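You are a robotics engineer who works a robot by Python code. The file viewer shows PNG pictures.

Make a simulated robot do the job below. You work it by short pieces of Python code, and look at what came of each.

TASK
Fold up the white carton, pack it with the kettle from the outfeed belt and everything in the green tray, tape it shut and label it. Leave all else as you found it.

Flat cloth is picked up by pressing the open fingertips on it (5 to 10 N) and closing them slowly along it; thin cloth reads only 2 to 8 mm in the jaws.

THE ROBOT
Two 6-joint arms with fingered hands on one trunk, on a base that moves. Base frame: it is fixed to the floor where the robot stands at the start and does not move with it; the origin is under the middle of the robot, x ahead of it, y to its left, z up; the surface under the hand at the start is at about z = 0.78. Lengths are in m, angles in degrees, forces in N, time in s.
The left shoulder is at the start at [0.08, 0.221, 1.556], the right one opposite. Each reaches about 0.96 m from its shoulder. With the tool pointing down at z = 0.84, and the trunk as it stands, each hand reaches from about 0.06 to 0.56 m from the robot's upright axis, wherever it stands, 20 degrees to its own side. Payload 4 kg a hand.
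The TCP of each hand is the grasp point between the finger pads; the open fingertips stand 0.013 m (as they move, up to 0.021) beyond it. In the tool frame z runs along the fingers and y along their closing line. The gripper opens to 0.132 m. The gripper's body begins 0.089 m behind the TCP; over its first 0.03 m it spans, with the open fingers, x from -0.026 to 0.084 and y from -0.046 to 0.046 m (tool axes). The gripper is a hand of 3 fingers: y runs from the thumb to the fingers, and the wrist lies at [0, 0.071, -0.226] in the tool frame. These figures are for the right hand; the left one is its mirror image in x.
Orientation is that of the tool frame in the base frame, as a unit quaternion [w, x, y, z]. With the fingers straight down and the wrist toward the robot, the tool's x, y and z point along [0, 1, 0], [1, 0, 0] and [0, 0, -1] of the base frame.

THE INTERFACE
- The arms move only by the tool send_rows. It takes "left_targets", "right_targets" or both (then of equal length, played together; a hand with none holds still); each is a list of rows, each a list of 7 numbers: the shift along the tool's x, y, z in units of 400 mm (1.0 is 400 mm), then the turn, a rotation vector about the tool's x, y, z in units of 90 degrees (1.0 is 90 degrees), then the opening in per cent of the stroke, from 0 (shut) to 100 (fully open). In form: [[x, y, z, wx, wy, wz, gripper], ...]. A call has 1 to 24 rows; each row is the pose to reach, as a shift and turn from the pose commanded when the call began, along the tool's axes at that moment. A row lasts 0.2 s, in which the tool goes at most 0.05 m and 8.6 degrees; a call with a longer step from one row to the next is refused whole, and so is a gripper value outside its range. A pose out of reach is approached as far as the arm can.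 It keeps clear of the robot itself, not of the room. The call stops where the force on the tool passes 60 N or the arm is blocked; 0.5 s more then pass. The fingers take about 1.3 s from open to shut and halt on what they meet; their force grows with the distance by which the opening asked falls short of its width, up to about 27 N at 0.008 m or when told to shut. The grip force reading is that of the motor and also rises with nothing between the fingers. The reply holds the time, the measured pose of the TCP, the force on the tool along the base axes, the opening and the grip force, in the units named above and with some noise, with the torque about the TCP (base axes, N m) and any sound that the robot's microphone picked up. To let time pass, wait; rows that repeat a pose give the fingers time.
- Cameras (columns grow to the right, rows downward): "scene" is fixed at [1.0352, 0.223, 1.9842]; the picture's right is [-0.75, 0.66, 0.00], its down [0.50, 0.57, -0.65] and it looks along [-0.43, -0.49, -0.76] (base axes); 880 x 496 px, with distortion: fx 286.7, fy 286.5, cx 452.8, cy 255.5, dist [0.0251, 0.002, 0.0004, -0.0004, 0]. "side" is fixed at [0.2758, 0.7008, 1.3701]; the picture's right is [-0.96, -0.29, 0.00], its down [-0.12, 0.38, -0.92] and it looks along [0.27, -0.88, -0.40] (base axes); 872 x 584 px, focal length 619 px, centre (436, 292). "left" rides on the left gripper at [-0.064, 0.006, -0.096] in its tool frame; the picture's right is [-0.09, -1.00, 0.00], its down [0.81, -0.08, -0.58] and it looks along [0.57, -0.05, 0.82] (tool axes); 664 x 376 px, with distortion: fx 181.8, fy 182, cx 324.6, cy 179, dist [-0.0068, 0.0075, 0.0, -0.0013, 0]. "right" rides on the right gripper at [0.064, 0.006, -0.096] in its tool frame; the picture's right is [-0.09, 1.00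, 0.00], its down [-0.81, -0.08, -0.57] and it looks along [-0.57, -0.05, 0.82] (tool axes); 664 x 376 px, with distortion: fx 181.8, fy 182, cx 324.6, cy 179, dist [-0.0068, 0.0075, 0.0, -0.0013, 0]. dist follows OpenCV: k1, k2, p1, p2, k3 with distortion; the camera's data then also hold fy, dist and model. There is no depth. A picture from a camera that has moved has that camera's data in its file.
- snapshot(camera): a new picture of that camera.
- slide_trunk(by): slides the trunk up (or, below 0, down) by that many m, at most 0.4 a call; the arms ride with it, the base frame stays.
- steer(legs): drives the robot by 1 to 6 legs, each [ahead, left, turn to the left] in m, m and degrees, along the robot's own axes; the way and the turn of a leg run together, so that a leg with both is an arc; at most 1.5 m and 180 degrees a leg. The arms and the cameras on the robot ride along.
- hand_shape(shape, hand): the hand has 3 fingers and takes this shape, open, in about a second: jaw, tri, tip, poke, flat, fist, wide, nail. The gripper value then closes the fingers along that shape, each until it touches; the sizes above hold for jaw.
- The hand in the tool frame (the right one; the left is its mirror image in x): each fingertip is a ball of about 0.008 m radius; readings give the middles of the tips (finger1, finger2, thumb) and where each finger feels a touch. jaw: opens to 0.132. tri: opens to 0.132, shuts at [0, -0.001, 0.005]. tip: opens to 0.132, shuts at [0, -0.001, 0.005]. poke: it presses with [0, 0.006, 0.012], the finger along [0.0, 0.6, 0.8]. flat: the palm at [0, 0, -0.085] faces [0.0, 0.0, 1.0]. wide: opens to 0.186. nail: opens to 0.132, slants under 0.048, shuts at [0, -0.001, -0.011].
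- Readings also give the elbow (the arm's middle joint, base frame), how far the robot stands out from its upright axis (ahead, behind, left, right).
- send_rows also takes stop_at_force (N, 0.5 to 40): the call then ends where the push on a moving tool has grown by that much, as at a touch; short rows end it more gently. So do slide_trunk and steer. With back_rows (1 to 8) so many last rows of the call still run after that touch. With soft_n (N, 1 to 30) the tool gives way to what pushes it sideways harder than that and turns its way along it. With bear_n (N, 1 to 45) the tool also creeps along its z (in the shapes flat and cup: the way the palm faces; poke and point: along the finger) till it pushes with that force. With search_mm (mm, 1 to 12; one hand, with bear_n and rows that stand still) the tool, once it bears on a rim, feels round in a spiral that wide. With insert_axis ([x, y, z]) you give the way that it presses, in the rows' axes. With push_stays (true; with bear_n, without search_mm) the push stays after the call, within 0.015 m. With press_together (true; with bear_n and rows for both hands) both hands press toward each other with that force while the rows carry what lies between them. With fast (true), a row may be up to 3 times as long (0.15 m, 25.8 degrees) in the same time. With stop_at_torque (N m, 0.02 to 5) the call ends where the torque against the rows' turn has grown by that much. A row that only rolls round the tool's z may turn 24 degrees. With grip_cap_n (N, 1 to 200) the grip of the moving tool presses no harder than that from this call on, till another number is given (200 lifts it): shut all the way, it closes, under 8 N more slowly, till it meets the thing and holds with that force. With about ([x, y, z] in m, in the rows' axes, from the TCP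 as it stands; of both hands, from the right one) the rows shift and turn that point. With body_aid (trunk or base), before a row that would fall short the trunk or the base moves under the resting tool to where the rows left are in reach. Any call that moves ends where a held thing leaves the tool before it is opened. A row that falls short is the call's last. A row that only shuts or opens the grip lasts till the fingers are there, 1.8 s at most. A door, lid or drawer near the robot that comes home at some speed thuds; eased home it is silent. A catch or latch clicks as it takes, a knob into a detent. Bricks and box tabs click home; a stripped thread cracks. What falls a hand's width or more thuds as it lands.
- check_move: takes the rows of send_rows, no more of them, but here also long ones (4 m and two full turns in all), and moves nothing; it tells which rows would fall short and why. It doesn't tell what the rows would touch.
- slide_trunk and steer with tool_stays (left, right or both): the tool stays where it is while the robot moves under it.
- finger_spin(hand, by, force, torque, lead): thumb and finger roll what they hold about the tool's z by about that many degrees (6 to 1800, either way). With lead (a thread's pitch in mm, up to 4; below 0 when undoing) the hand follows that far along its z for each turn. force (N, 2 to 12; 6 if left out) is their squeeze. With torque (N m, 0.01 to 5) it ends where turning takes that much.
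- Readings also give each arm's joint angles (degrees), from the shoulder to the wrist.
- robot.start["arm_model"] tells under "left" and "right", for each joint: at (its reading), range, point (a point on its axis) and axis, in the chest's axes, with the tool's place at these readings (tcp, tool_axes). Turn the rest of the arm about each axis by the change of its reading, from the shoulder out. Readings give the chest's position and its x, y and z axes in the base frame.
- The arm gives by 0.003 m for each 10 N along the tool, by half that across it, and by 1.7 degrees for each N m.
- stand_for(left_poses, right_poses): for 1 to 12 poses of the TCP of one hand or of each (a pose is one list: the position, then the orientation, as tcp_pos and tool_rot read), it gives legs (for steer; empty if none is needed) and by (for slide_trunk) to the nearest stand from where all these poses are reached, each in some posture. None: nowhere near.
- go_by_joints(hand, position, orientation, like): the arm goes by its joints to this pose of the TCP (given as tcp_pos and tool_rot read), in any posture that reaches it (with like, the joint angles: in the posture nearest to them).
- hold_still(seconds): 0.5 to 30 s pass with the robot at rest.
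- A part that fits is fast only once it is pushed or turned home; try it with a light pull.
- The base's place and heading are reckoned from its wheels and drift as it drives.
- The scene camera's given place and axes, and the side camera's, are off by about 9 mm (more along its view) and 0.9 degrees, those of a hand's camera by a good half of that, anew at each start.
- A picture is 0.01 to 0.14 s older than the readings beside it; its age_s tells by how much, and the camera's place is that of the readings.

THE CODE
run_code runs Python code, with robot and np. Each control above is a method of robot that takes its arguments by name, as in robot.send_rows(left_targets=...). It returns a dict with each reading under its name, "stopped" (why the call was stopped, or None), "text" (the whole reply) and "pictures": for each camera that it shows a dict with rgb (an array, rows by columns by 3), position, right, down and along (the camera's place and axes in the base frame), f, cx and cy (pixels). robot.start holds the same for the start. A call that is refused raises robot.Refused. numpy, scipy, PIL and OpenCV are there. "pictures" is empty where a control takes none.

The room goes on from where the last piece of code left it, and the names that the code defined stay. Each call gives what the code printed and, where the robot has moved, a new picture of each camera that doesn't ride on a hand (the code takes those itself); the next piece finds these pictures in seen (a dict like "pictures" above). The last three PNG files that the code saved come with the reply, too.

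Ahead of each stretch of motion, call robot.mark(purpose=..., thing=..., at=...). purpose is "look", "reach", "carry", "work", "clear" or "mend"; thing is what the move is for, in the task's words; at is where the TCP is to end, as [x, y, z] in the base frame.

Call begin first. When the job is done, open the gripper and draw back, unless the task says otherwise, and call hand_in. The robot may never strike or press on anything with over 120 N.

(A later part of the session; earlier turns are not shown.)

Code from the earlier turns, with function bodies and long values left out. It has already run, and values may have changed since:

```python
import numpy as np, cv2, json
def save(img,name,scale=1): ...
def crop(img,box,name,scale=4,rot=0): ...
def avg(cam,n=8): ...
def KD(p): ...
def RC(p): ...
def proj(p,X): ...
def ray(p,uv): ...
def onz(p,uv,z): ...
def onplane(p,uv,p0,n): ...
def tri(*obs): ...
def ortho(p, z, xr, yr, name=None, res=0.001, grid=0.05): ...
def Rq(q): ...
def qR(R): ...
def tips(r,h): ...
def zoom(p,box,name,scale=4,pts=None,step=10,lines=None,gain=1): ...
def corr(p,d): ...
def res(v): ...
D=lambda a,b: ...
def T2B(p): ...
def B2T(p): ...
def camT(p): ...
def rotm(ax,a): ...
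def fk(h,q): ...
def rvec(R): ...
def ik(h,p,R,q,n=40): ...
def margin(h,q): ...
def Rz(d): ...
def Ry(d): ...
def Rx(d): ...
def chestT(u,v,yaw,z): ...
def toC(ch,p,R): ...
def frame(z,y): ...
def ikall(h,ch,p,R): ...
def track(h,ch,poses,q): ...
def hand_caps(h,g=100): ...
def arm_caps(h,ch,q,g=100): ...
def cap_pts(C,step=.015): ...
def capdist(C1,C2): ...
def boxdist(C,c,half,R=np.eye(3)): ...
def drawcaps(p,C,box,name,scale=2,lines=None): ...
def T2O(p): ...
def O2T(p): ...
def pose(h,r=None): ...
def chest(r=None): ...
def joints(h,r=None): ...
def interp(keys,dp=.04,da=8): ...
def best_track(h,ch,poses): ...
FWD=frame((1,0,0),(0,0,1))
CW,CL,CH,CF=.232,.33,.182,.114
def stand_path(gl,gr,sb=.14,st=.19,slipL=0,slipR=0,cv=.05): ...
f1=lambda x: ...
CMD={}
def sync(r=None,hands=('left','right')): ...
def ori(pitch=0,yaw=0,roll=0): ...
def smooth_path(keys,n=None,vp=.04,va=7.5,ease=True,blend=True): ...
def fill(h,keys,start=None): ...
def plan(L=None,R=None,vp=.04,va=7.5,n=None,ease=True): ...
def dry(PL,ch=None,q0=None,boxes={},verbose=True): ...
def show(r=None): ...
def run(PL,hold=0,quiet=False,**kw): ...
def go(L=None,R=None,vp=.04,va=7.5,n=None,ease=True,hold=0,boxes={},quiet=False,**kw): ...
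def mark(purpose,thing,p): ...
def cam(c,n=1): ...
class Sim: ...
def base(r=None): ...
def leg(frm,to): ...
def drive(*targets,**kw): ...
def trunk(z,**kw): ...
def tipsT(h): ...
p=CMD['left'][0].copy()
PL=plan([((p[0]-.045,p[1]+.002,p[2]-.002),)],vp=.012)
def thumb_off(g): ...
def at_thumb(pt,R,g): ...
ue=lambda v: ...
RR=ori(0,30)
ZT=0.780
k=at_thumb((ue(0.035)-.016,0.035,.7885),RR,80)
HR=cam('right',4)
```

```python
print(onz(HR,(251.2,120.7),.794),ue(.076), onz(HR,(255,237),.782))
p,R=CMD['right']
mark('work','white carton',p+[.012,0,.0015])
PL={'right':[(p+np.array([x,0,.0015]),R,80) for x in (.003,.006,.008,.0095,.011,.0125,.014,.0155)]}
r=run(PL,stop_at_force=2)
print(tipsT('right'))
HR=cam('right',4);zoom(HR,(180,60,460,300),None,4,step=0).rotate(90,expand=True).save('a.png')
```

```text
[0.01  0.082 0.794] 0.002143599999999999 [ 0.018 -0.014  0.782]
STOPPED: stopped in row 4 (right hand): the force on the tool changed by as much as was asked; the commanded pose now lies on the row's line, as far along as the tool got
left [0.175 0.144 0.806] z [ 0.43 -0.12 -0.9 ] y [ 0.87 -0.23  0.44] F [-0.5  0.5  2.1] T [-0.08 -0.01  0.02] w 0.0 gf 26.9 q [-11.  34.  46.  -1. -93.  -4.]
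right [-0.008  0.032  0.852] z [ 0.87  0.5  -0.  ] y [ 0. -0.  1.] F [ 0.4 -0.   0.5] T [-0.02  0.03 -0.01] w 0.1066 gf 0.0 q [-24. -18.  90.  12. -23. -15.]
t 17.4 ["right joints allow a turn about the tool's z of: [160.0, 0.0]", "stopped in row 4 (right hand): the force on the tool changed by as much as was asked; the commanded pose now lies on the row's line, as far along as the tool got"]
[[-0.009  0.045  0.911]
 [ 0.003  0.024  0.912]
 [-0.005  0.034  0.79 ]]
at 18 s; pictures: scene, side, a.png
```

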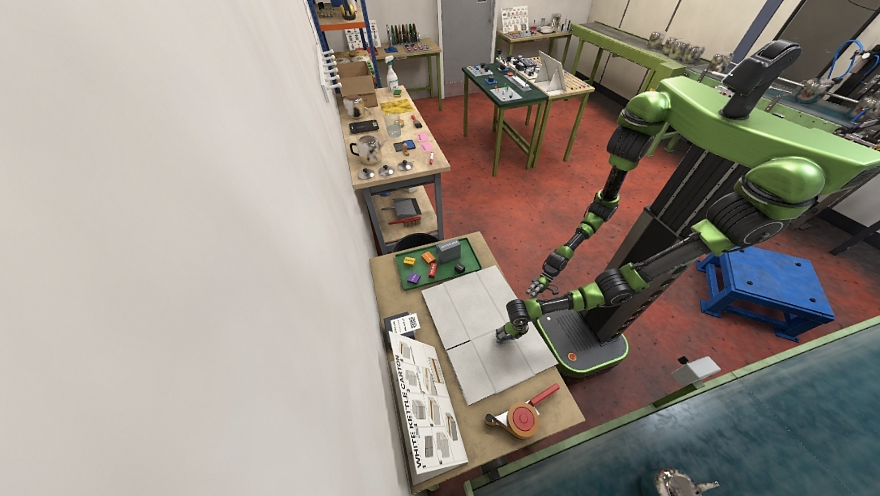

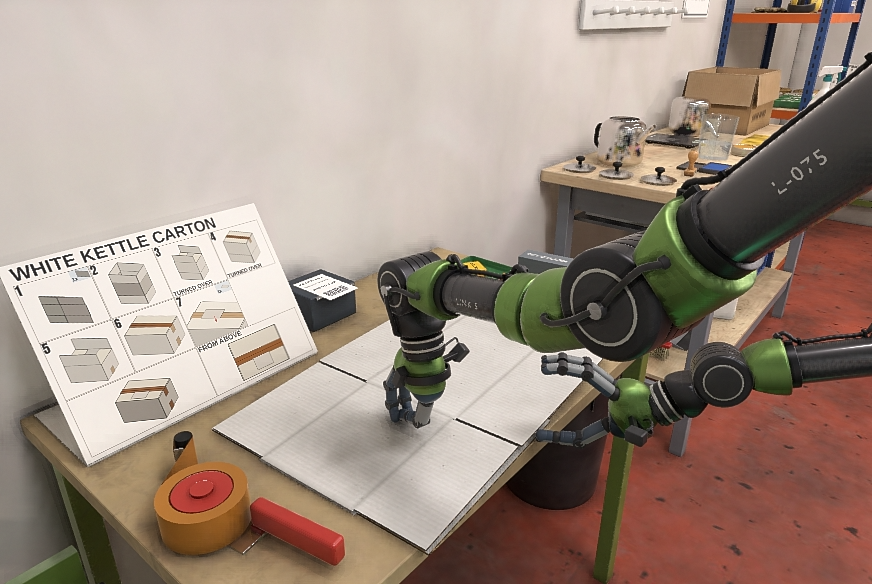

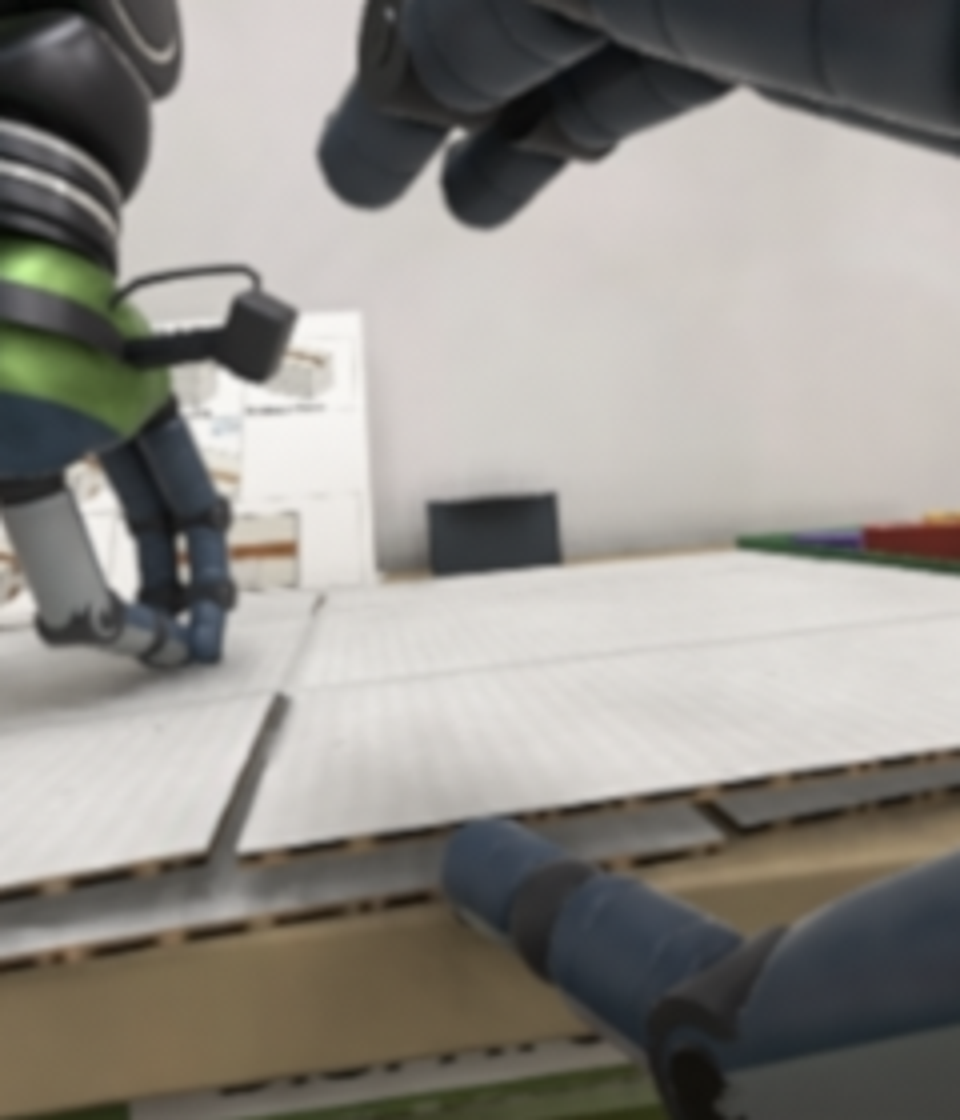

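```python
sync()
p,R=CMD['left']
r=run({'left':[(p,R,0)]*4},bear_n=8,push_stays=True)
sync(hands=('right',))
p,R=CMD['right'];t0=p+R@thumb_off(80)
rows=[at_thumb(t0+[.002,0,0],R,80)]*5
for ph in (2,5,8,12,16,20):
    a=np.radians(ph);rows.append(at_thumb(t0+[.002+.12*(1-np.cos(a)),0,.12*np.sin(a)],R@Rx(ph*.4),80))
PL={'right':rows};dry(PL);print(rows[-1][1][:,2])
```

```text
left [0.176 0.145 0.807] z [ 0.43 -0.12 -0.89] y [ 0.86 -0.23  0.45] F [-1.6  0.6  6.7] T [-0.15  0.   -0.03] w 0.0 gf 26.7 q [-11.  34.  45.  -0. -93.  -4.]
right [-0.009  0.032  0.852] z [ 0.87  0.5  -0.  ] y [ 0. -0.  1.] F [ 0.  -0.9  0.2] T [ 0.   -0.01  0.  ] w 0.1066 gf 0.0 q [-24. -18.  90.  12. -23. -15.]
t 20.9 ['left_mean force: [-1.07, 0.57, 5.76]', 'left_still pressing with: 8', 'right_mean force: [0.24, -0.26, 0.0]', "left joints allow a turn about the tool's z of: [160.0, -170.0]"]
right n 11 err 0.0001 margin [ 83.  48.  45. 151.  71. 156.] min|j6| 23 step 4 end [-23. -17. 102.   7. -44. -10.]
  arms 0.079@10 {'table_r': (0.003, 0)}
[ 0.858  0.494 -0.141]
at 21 s; pictures: scene, side
```

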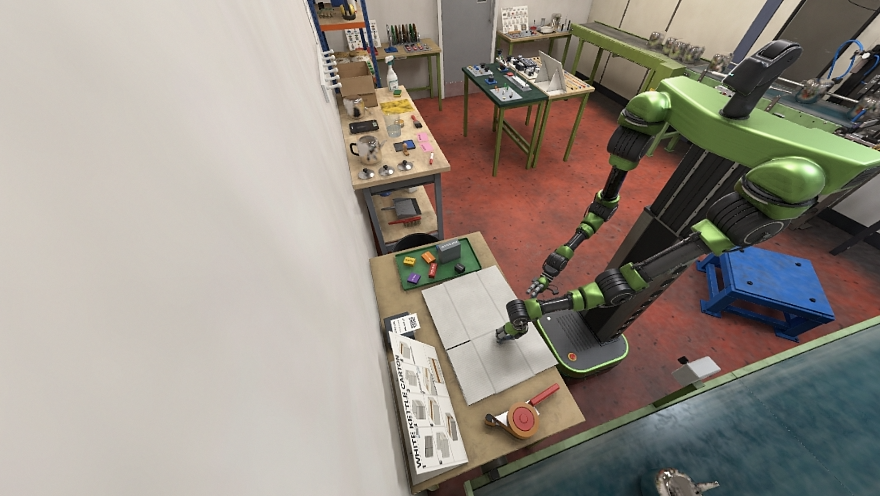

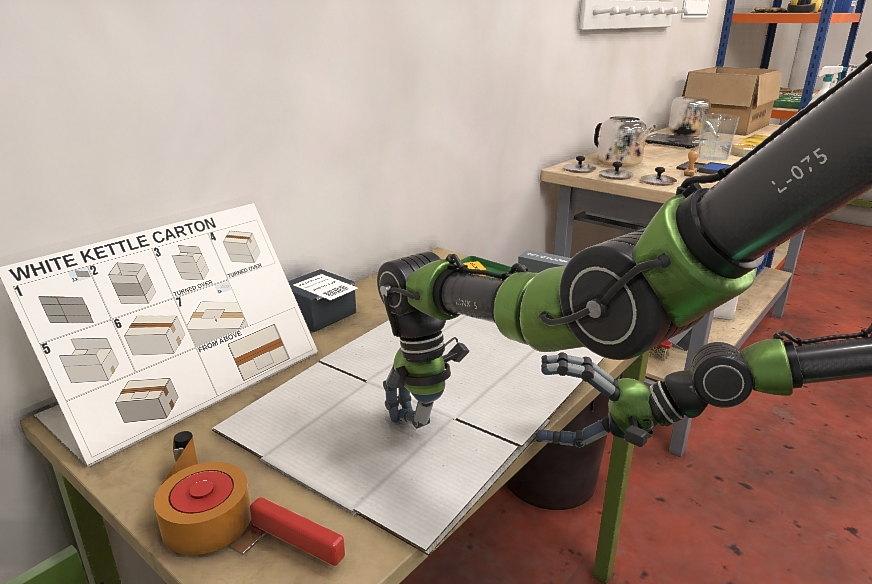

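```python
p,R=CMD['right']
r=run({'right':[(p+[.002,0,0],R,80)]+[(p+[.003,0,0],R,80)]*3},bear_n=3)
print(tipsT('right'))
HR=cam('right',4);zoom(HR,(180,60,460,300),None,4,step=0).rotate(90,expand=True).save('a.png')
```

```text
left [0.177 0.144 0.805] z [ 0.43 -0.12 -0.89] y [ 0.86 -0.23  0.45] F [-0.4 -0.2  8.1] T [-0.15  0.02 -0.02] w 0.0 gf 27.4 q [-11.  34.  44.  -0. -92.  -4.]
right [-0.007  0.032  0.851] z [ 0.87  0.5  -0.01] y [ 0.01 -0.    1.  ] F [-2.7 -0.5  1.2] T [ 0.03  0.16 -0.02] w 0.1067 gf 0.0 q [-24. -18.  90.  13. -23. -16.]
t 24.4 ['left_mean force: [-0.32, 0.56, 8.15]', 'left_still pressing with: 8', 'right_mean force: [-3.06, 1.56, 1.14]', 'right_touch: [-, -, [-0.0053, -0.069, 0.0121]]', "right joints allow a turn about the tool's z of: [160.0, 0.0]"]
[[-0.007  0.045  0.911]
 [ 0.005  0.024  0.911]
 [-0.004  0.034  0.789]]
at 25 s; pictures: scene, side, a.png
```

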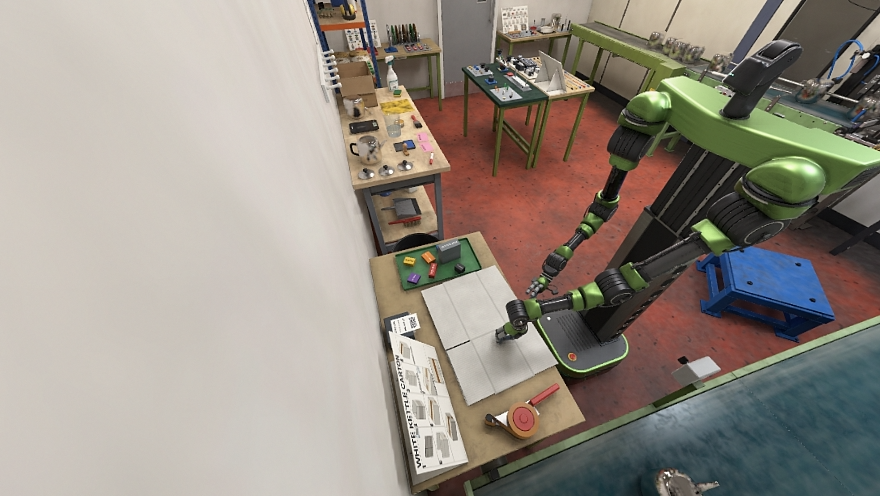

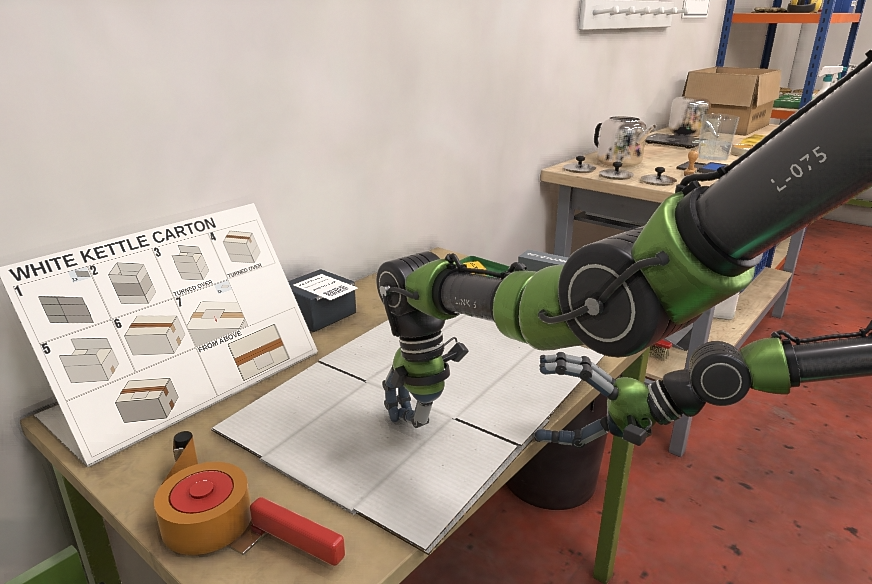

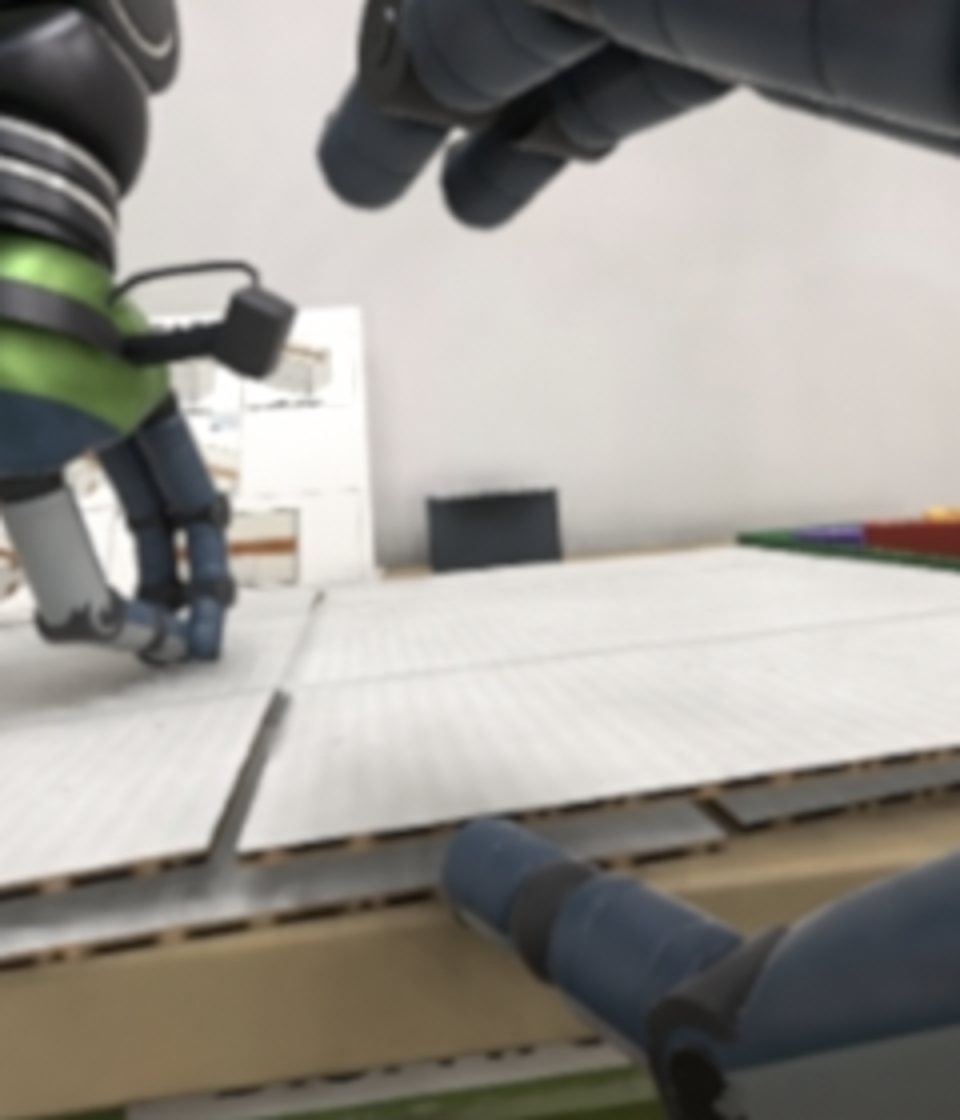

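```python
p,R=CMD['right'];t0=p+R@thumb_off(80)
rows=[at_thumb(t0+[0,0,.002],R,80),at_thumb(t0+[0.001,0,.003],R,80)]+[at_thumb(t0+[.002,0,.0035],R,80)]*3
for ph in (1.5,4,7,10,13,16):
    a=np.radians(ph);rows.append(at_thumb(t0+[.002+.12*(1-np.cos(a)),0,.0035+.12*np.sin(a)],R@Rx(-ph*.4),80))
PL={'right':rows};dry(PL)
mark('work','white carton',rows[-1][0])
r=run(PL,hold=2,bear_n=3)
print(tipsT('right'))
HR=cam('right',4);zoom(HR,(180,60,460,300),None,4,step=0).rotate(90,expand=True).save('a.png')
```

```text
right n 11 err 0.0002 margin [ 84.  47.  54. 144.  91. 149.] min|j6| 19 step 2 end [-22. -19.  93.  20. -19. -23.]
  arms 0.096@2 {'table_r': (0.004, 0)}
left [0.178 0.144 0.805] z [ 0.43 -0.12 -0.89] y [ 0.86 -0.23  0.45] F [-0.2 -0.2 10. ] T [-0.15  0.04 -0.03] w 0.0 gf 26.9 q [-11.  34.  44.  -0. -92.  -4.]
right [-0.006  0.029  0.887] z [0.86 0.5  0.11] y [-0.09 -0.05  0.99] F [-2.1 -1.6 -3.1] T [-0.09  0.19 -0.03] w 0.1072 gf 0.0 q [-23. -19.  93.  19. -19. -22.]
t 28.1 ['left_mean force: [0.52, -0.13, 8.48]', 'left_still pressing with: 8', 'right_mean force: [-2.53, -0.12, -3.15]', 'right_touch: [-, -, [-0.0052, -0.0698, 0.012]]', "right joints allow a turn about the tool's z of: [160.0, 0.0]"]
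[[-0.013  0.039  0.947]
 [-0.     0.018  0.947]
 [ 0.003  0.034  0.825]]
at 29 s; pictures: scene, side, a.png
```

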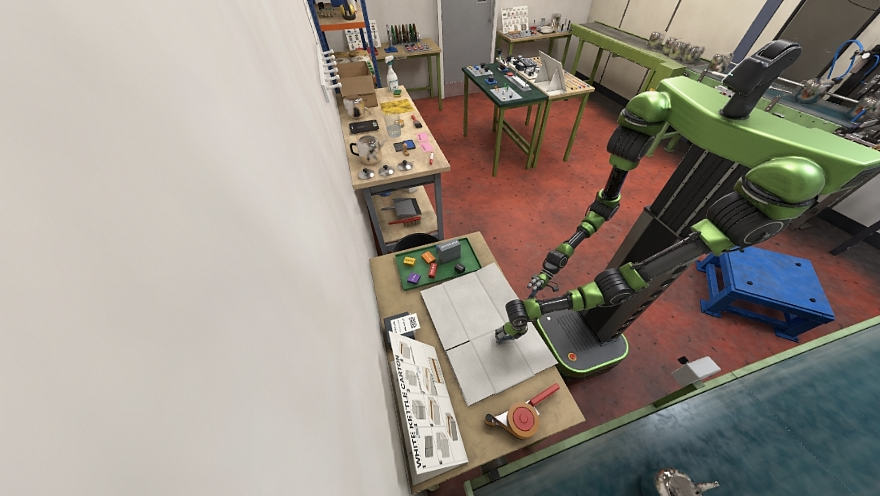

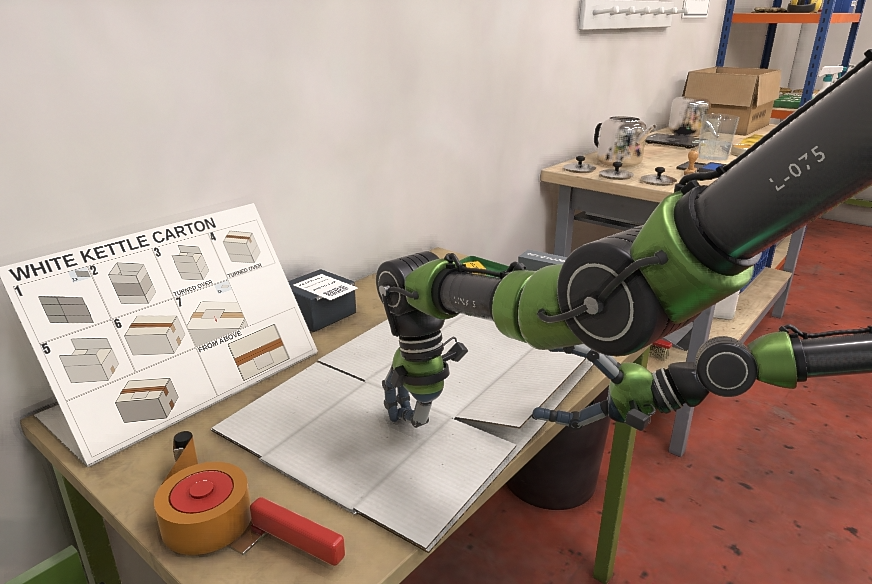

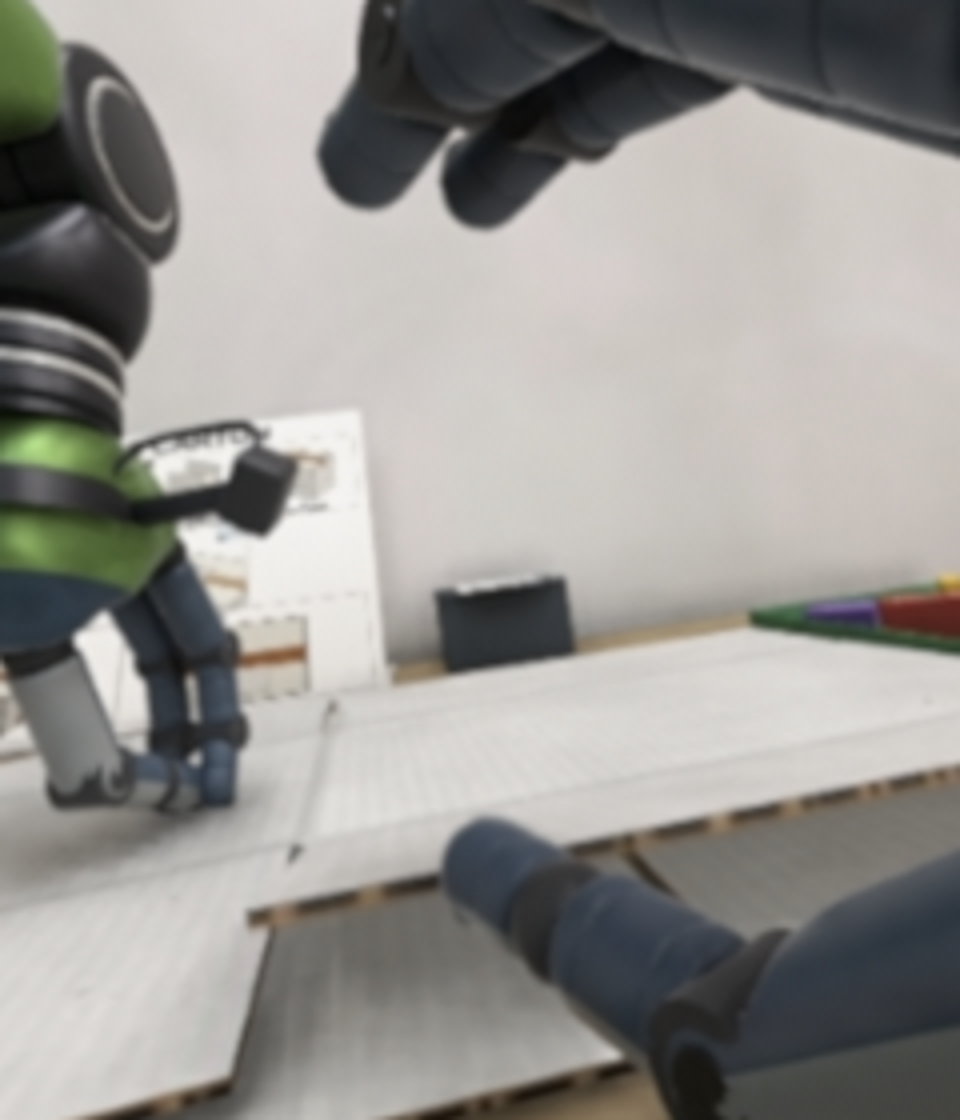

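```python
p,R=CMD['right'];t0=p+R@thumb_off(80)
a0=np.radians(12.5);rows=[]
for ph in (15,19,23,27,31,35,38):
    a=np.radians(ph);rows.append(at_thumb(t0+[.114*(np.cos(a0)-np.cos(a)),0,.114*(np.sin(a)-np.sin(a0))],R,80))
PL={'right':rows};dry(PL)
r=run(PL,hold=2,bear_n=3)
print(tipsT('right'))
HR=cam('right',4);zoom(HR,(140,0,460,376),None,3.5,step=0).rotate(90,expand=True).save('a.png')
SD=cam('side',3);zoom(SD,(380,300,680,520),'b.png',4,step=0)
```

```text
right n 7 err 0.0001 margin [ 85.  47.  47. 145.  88. 150.] min|j6| 20 step 1 end [-21. -18. 100.  17. -27. -21.]
  arms 0.084@6 {'table_r': (0.043, 0)}
left [0.178 0.144 0.805] z [ 0.43 -0.12 -0.89] y [ 0.86 -0.23  0.45] F [0.7 0.5 8.1] T [-0.14  0.01  0.02] w 0.0 gf 27.1 q [-11.  34.  44.  -0. -92.  -4.]
right [0.012 0.026 0.932] z [0.86 0.5  0.11] y [-0.1  -0.06  0.99] F [ 0.2 -0.6 -0.2] T [ 0.04 -0.01  0.02] w 0.1073 gf 0.1 q [-20. -20. 101.  18. -26. -22.]
t 33.2 ['left_mean force: [0.9, 0.11, 8.74]', 'left_still pressing with: 8', 'right_mean force: [0.15, 0.34, -0.46]', "right joints allow a turn about the tool's z of: [160.0, -150.0]"]
[[0.005 0.036 0.992]
 [0.017 0.015 0.993]
 [0.02  0.032 0.87 ]]
at 34 s; pictures: scene, side, a.png, b.png
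```

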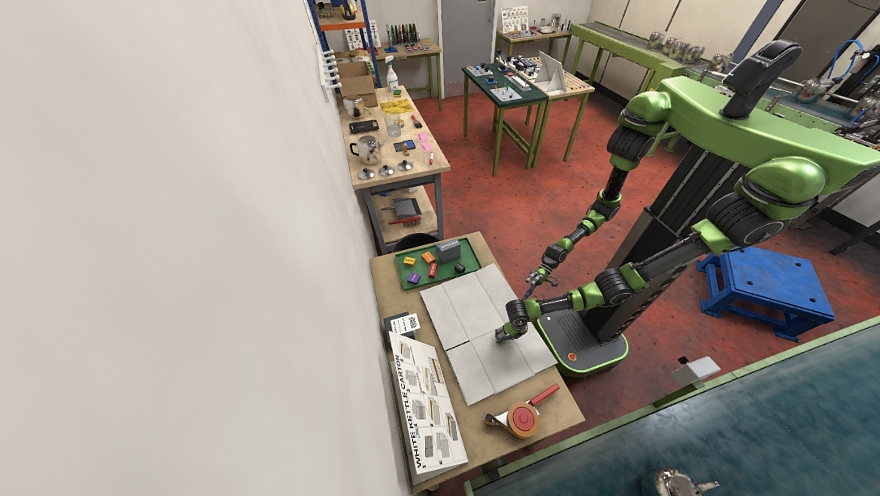

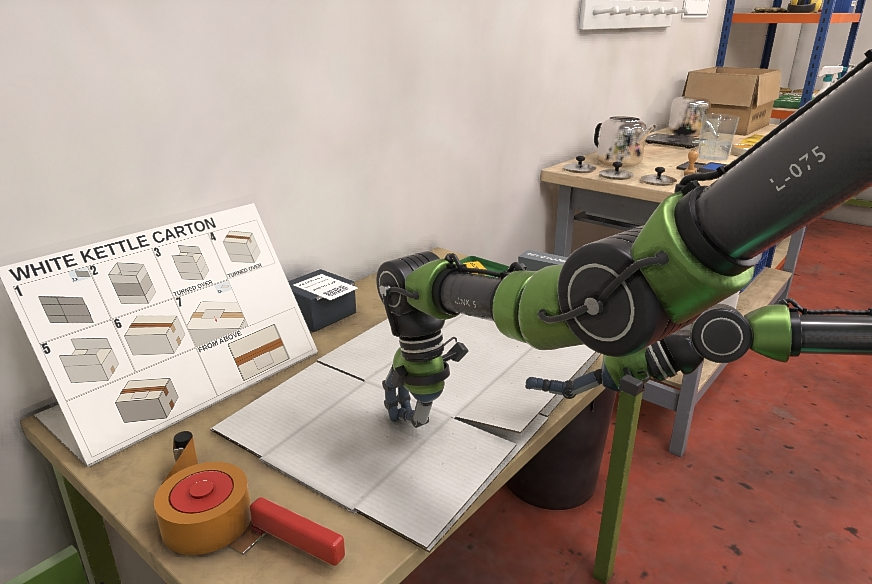

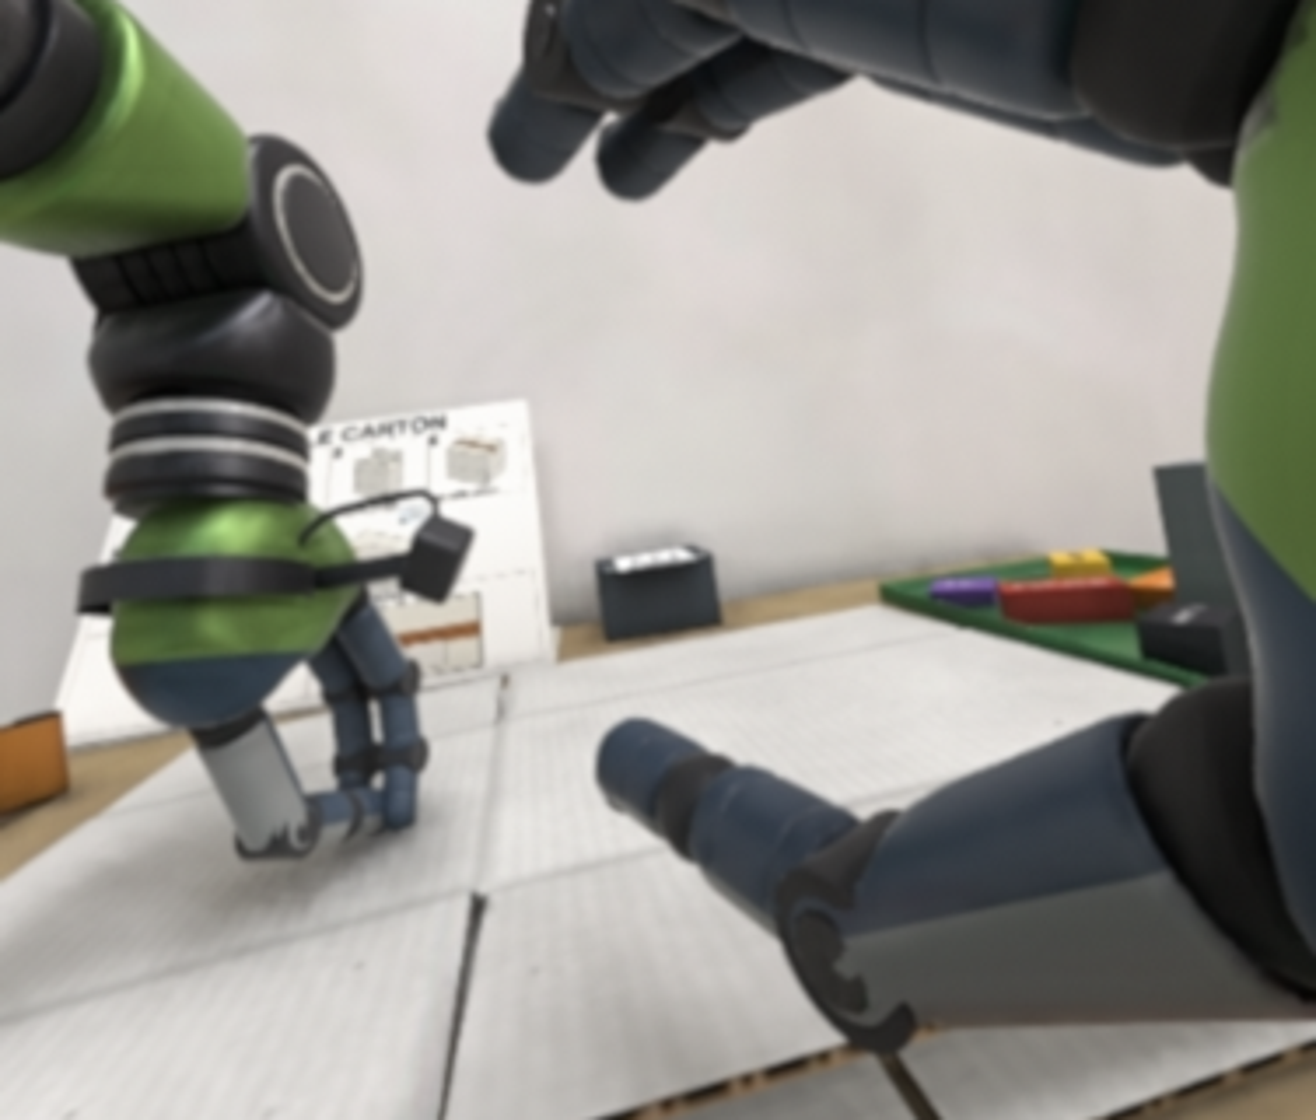

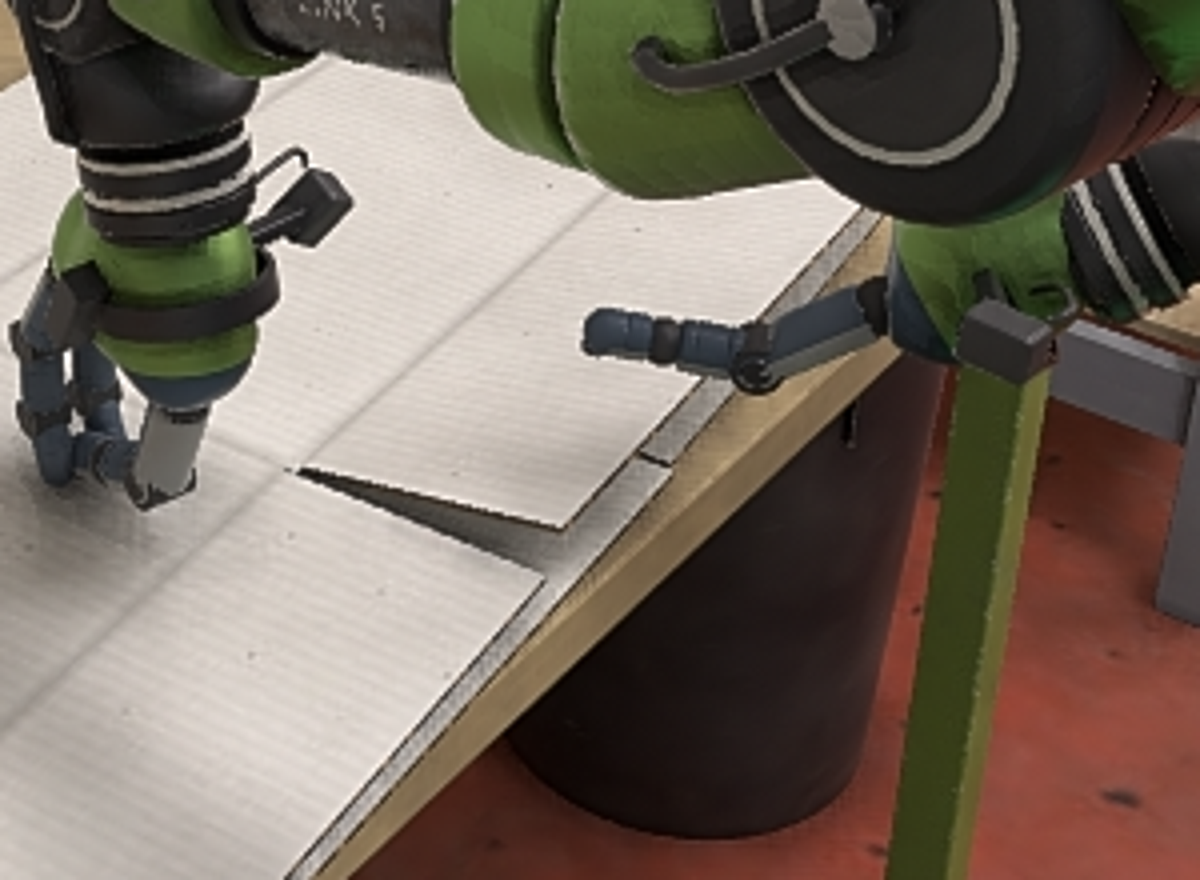

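```python
S=lambda x,y:(380+x/4-.5,300+y/4-.5)
for nm,uv,v in [('top long left corner',S(563,528),.077),('top short corner',S(545,572),.084),('bottom long right corner',S(671,468),-.015),('crease',S(298,469),.088)]: print(nm,onplane(SD,uv,(0,v,0),np.array([-.07,1,0])))
SC=cam('scene',6)
ortho(SC,0.795,(-0.1,0.5),(-0.35,0.45),'a.png',res=0.0006,grid=0.05)
def phase1(sb=.28,st=.235,gl=30,gr=25,phi=22,thmax=105,cv=.03,pitchL=(0,0),pitchR=(0,0),u0=-.035):
    vl=.315;c0=np.array([u0+.205,vl-CL/2,ZT+CW/2]);f=np.radians(phi)
    pl=np.array([-.183,CL/2-sb,-CW/2]);pr=np.array([-.091-.092*np.cos(f),CL/2-st,CW/2+.092*np.sin(f)])
    RL0=Rz(-gl)@FWD;RR0=Ry(phi*.6)@Rz(gr)@FWD;O=[]
    for th in list(np.linspace(3,thmax,8))+[90]:
        t=np.radians(th);O.append((c0+pr+[0,-CW*np.cos(t),CW*(np.sin(t)-1)],RR0))
    corners=np.array([[x,y,z] for x in(-.205,.205) for y in(-CL/2,CL/2) for z in(-CW/2,CW/2)])
    Ls=[];Rs=[]
    for a in np.linspace(0,1,17):
        ro=90*min(1,a/.6);pi=90*np.clip((a-.2)/.8,0,1);M=Ry(pi)@Rx(ro)
        c=np.array([c0[0]+.04*pi/90,c0[1]+(cv-c0[1])*ro/90,ZT-(corners@M.T)[:,2].min()])
        sl=np.interp(a,[0,.5,1],[0,*pitchL]);sr=np.interp(a,[0,.5,1],[0,*pitchR])
        Ls.append((c+M@pl,M@Rz(-gl+sl)@FWD));Rs.append((c+M@pr,M@Ry(phi*.6)@Rz(gr+sr)@FWD))
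    return (c0+pl,RL0),O,Ls,Rs
l0,O,Ls,Rs=phase1(pitchL=(15,60),pitchR=(0,5))
s=Sim(chest());s.g={'left':0,'right':0}
s.q['right']=min(ikall('right',s.ch,*O[0]),key=lambda q:abs(q[3]));s.q['left']=min(ikall('left',s.ch,*l0),key=lambda q:abs(q[3]))
print(np.degrees(s.q['left']),np.degrees(s.q['right']))
s.go('open',None,O[1:]);s.go('roll',Ls[1:9],Rs[1:9]);s.go('pitch',Ls[9:],Rs[9:]);print(s.cur('left'),s.cur('right'))
```

```text
top long left corner [0.006 0.077 0.815]
top short corner [0.008 0.085 0.798]
bottom long right corner [ 0.012 -0.014  0.787]
crease [0.113 0.096 0.801]
[-29.093 -10.654  70.085   4.937  -9.576  -5.427] [ 17.189 -17.945  93.519  35.178 -53.738 -55.376]
-- open
right n 14 err 0.0000 margin [ 65.  43.  18. 130.  39. 119.] min|j6| 56 step 8 end [-35. -13. 127.  -2. -76.  12.]
  arms 0.145@11 {'table_r': (0.045, 0)}
-- roll
left n 13 err 0.0008 margin [ 66.  48.  16. 113.   0. 121.] min|j6| 13 step 15 end [ -38.   -6.  131.  -51. -115.  -51.]
right n 13 err 0.0001 margin [ 76.  44.  17.  91.  29. 140.] min|j6| 65 step 13 end [ 16. -14. 130.  73. -82.  32.]
  arms 0.150@12 {'table_l': (0.0, 1), 'table_r': (0.24, 0)}
-- pitch
left n 10 err 0.0202 margin [ 69.  61.  15. 101.   0.  77.] min|j6| 115 step 9 end [ -25.   27.  115.  -58. -115.  -94.]
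right n 10 err 0.0001 margin [91. 50. 11. 91. 15. 67.] min|j6| 75 step 14 end [   7.   25.  112.   56. -100.  105.]
  arms 0.142@4 {'table_l': (0.252, 0), 'table_r': (0.32, 0)}
(array([0.107, 0.146, 1.176]), array([[ 0.84 , -0.033,  0.542],
       [-0.041, -0.999,  0.003],
       [ 0.541, -0.025, -0.84 ]]), 0.0) (array([ 0.14 , -0.12 ,  1.161]), array([[ 0.866, -0.   ,  0.5  ],
       [-0.114, -0.974,  0.198],
       [ 0.487, -0.228, -0.843]]), 0.0)
at 37 s; pictures: a.png
```

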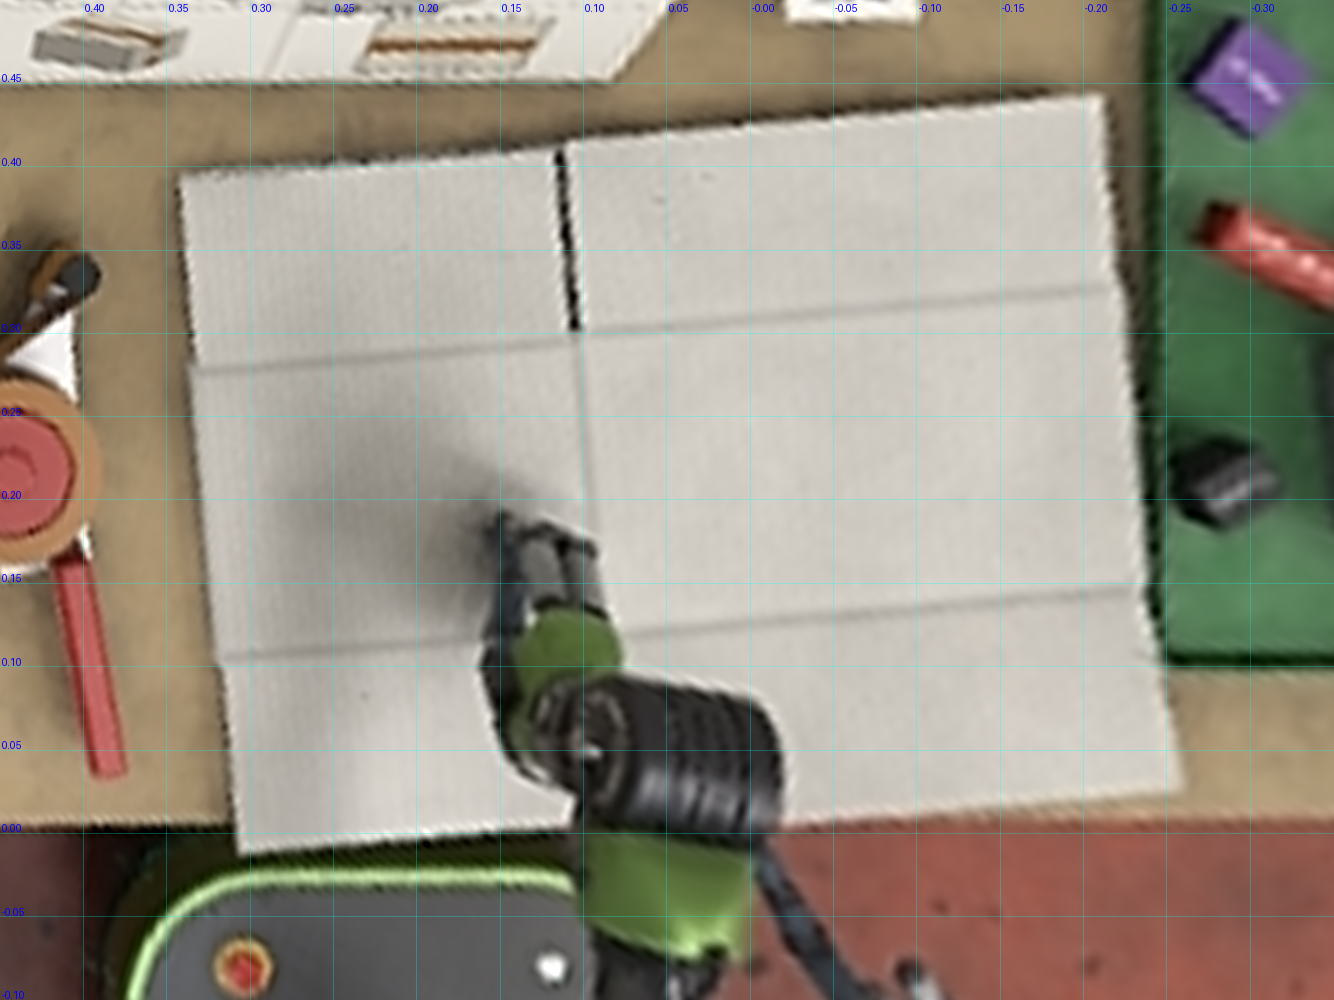

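```python
pL,RL=pose('left');pR,RRr=pose('right')
for nm,uv in [('Lthumb knuckle',S(160,488)),('Lthumb j2',S(105,462))]: print(nm,RL.T@(onplane(SD,uv,pL,RL[:,0])-pL))
for nm,uv in [('Lf knuckle',S(42,342)),('Lf j2',S(42,418))]: print(nm,RL.T@(onplane(SD,uv,pL+.012*RL[:,0],RL[:,0])-pL))
for nm,uv in [('Rthumb knuckle',S(755,358)),('Rthumb j2',S(665,340)),('tip',S(608,332)),('base',S(880,305))]: print(nm,RRr.T@(onplane(SD,uv,pR,RRr[:,0])-pR))
ue=lambda v:0.007+(0.08-v)*0.072
R1=ori(5,25)
k1=at_thumb((-.012,-.04,.85),ori(0,28),80);k2=at_thumb((ue(-.125)-.022,-.135,.806),R1,80);k3=at_thumb((ue(-.125)-.012,-.13,.802),R1,80)
mark('reach','white carton',at_thumb((ue(-.125)+.024,-.12,.802),R1,80)[0])
r=go(None,[k1,k2,k3],vp=.03)
print(tipsT('right'))
HR=cam('right',4);zoom(HR,(140,0,460,376),None,3.5,step=0).rotate(90,expand=True).save('a.png')
```

```text
Lthumb knuckle [ 0.    -0.039 -0.036]
Lthumb j2 [ 0.    -0.01  -0.009]
Lf knuckle [ 0.012  0.031 -0.04 ]
Lf j2 [ 0.012  0.017 -0.007]
Rthumb knuckle [-0.    -0.063 -0.051]
Rthumb j2 [-0.    -0.062 -0.018]
tip [-0.    -0.064  0.003]
base [-0.    -0.031 -0.09 ]
right n 8 err 0.0000 margin [ 89.  42.  42. 127.  69. 115.] min|j6| 28 step 7 end [ 11. -19.  96.  36. -45. -55.]
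  arms 0.100@0 {'table_r': (0.014, 7)}
left [0.179 0.144 0.805] z [ 0.43 -0.12 -0.89] y [ 0.86 -0.23  0.45] F [ 0.2 -0.3  7.9] T [-0.08  0.    0.02] w 0.0 gf 27.7 q [-11.  34.  44.  -0. -92.  -4.]
right [ 0.01  -0.129  0.863] z [ 0.9   0.42 -0.08] y [0.07 0.03 1.  ] F [1.9 0.2 0. ] T [-0.03  0.01 -0.01] w 0.1073 gf 0.1 q [ 11. -20.  97.  37. -44. -56.]
t 39.2 ['left_still pressing with: 8', "right joints allow a turn about the tool's z of: [200.0, -40.0]"]
[[ 0.014 -0.113  0.922]
 [ 0.024 -0.135  0.923]
 [ 0.008 -0.129  0.801]]
at 40 s; pictures: scene, side, a.png
```

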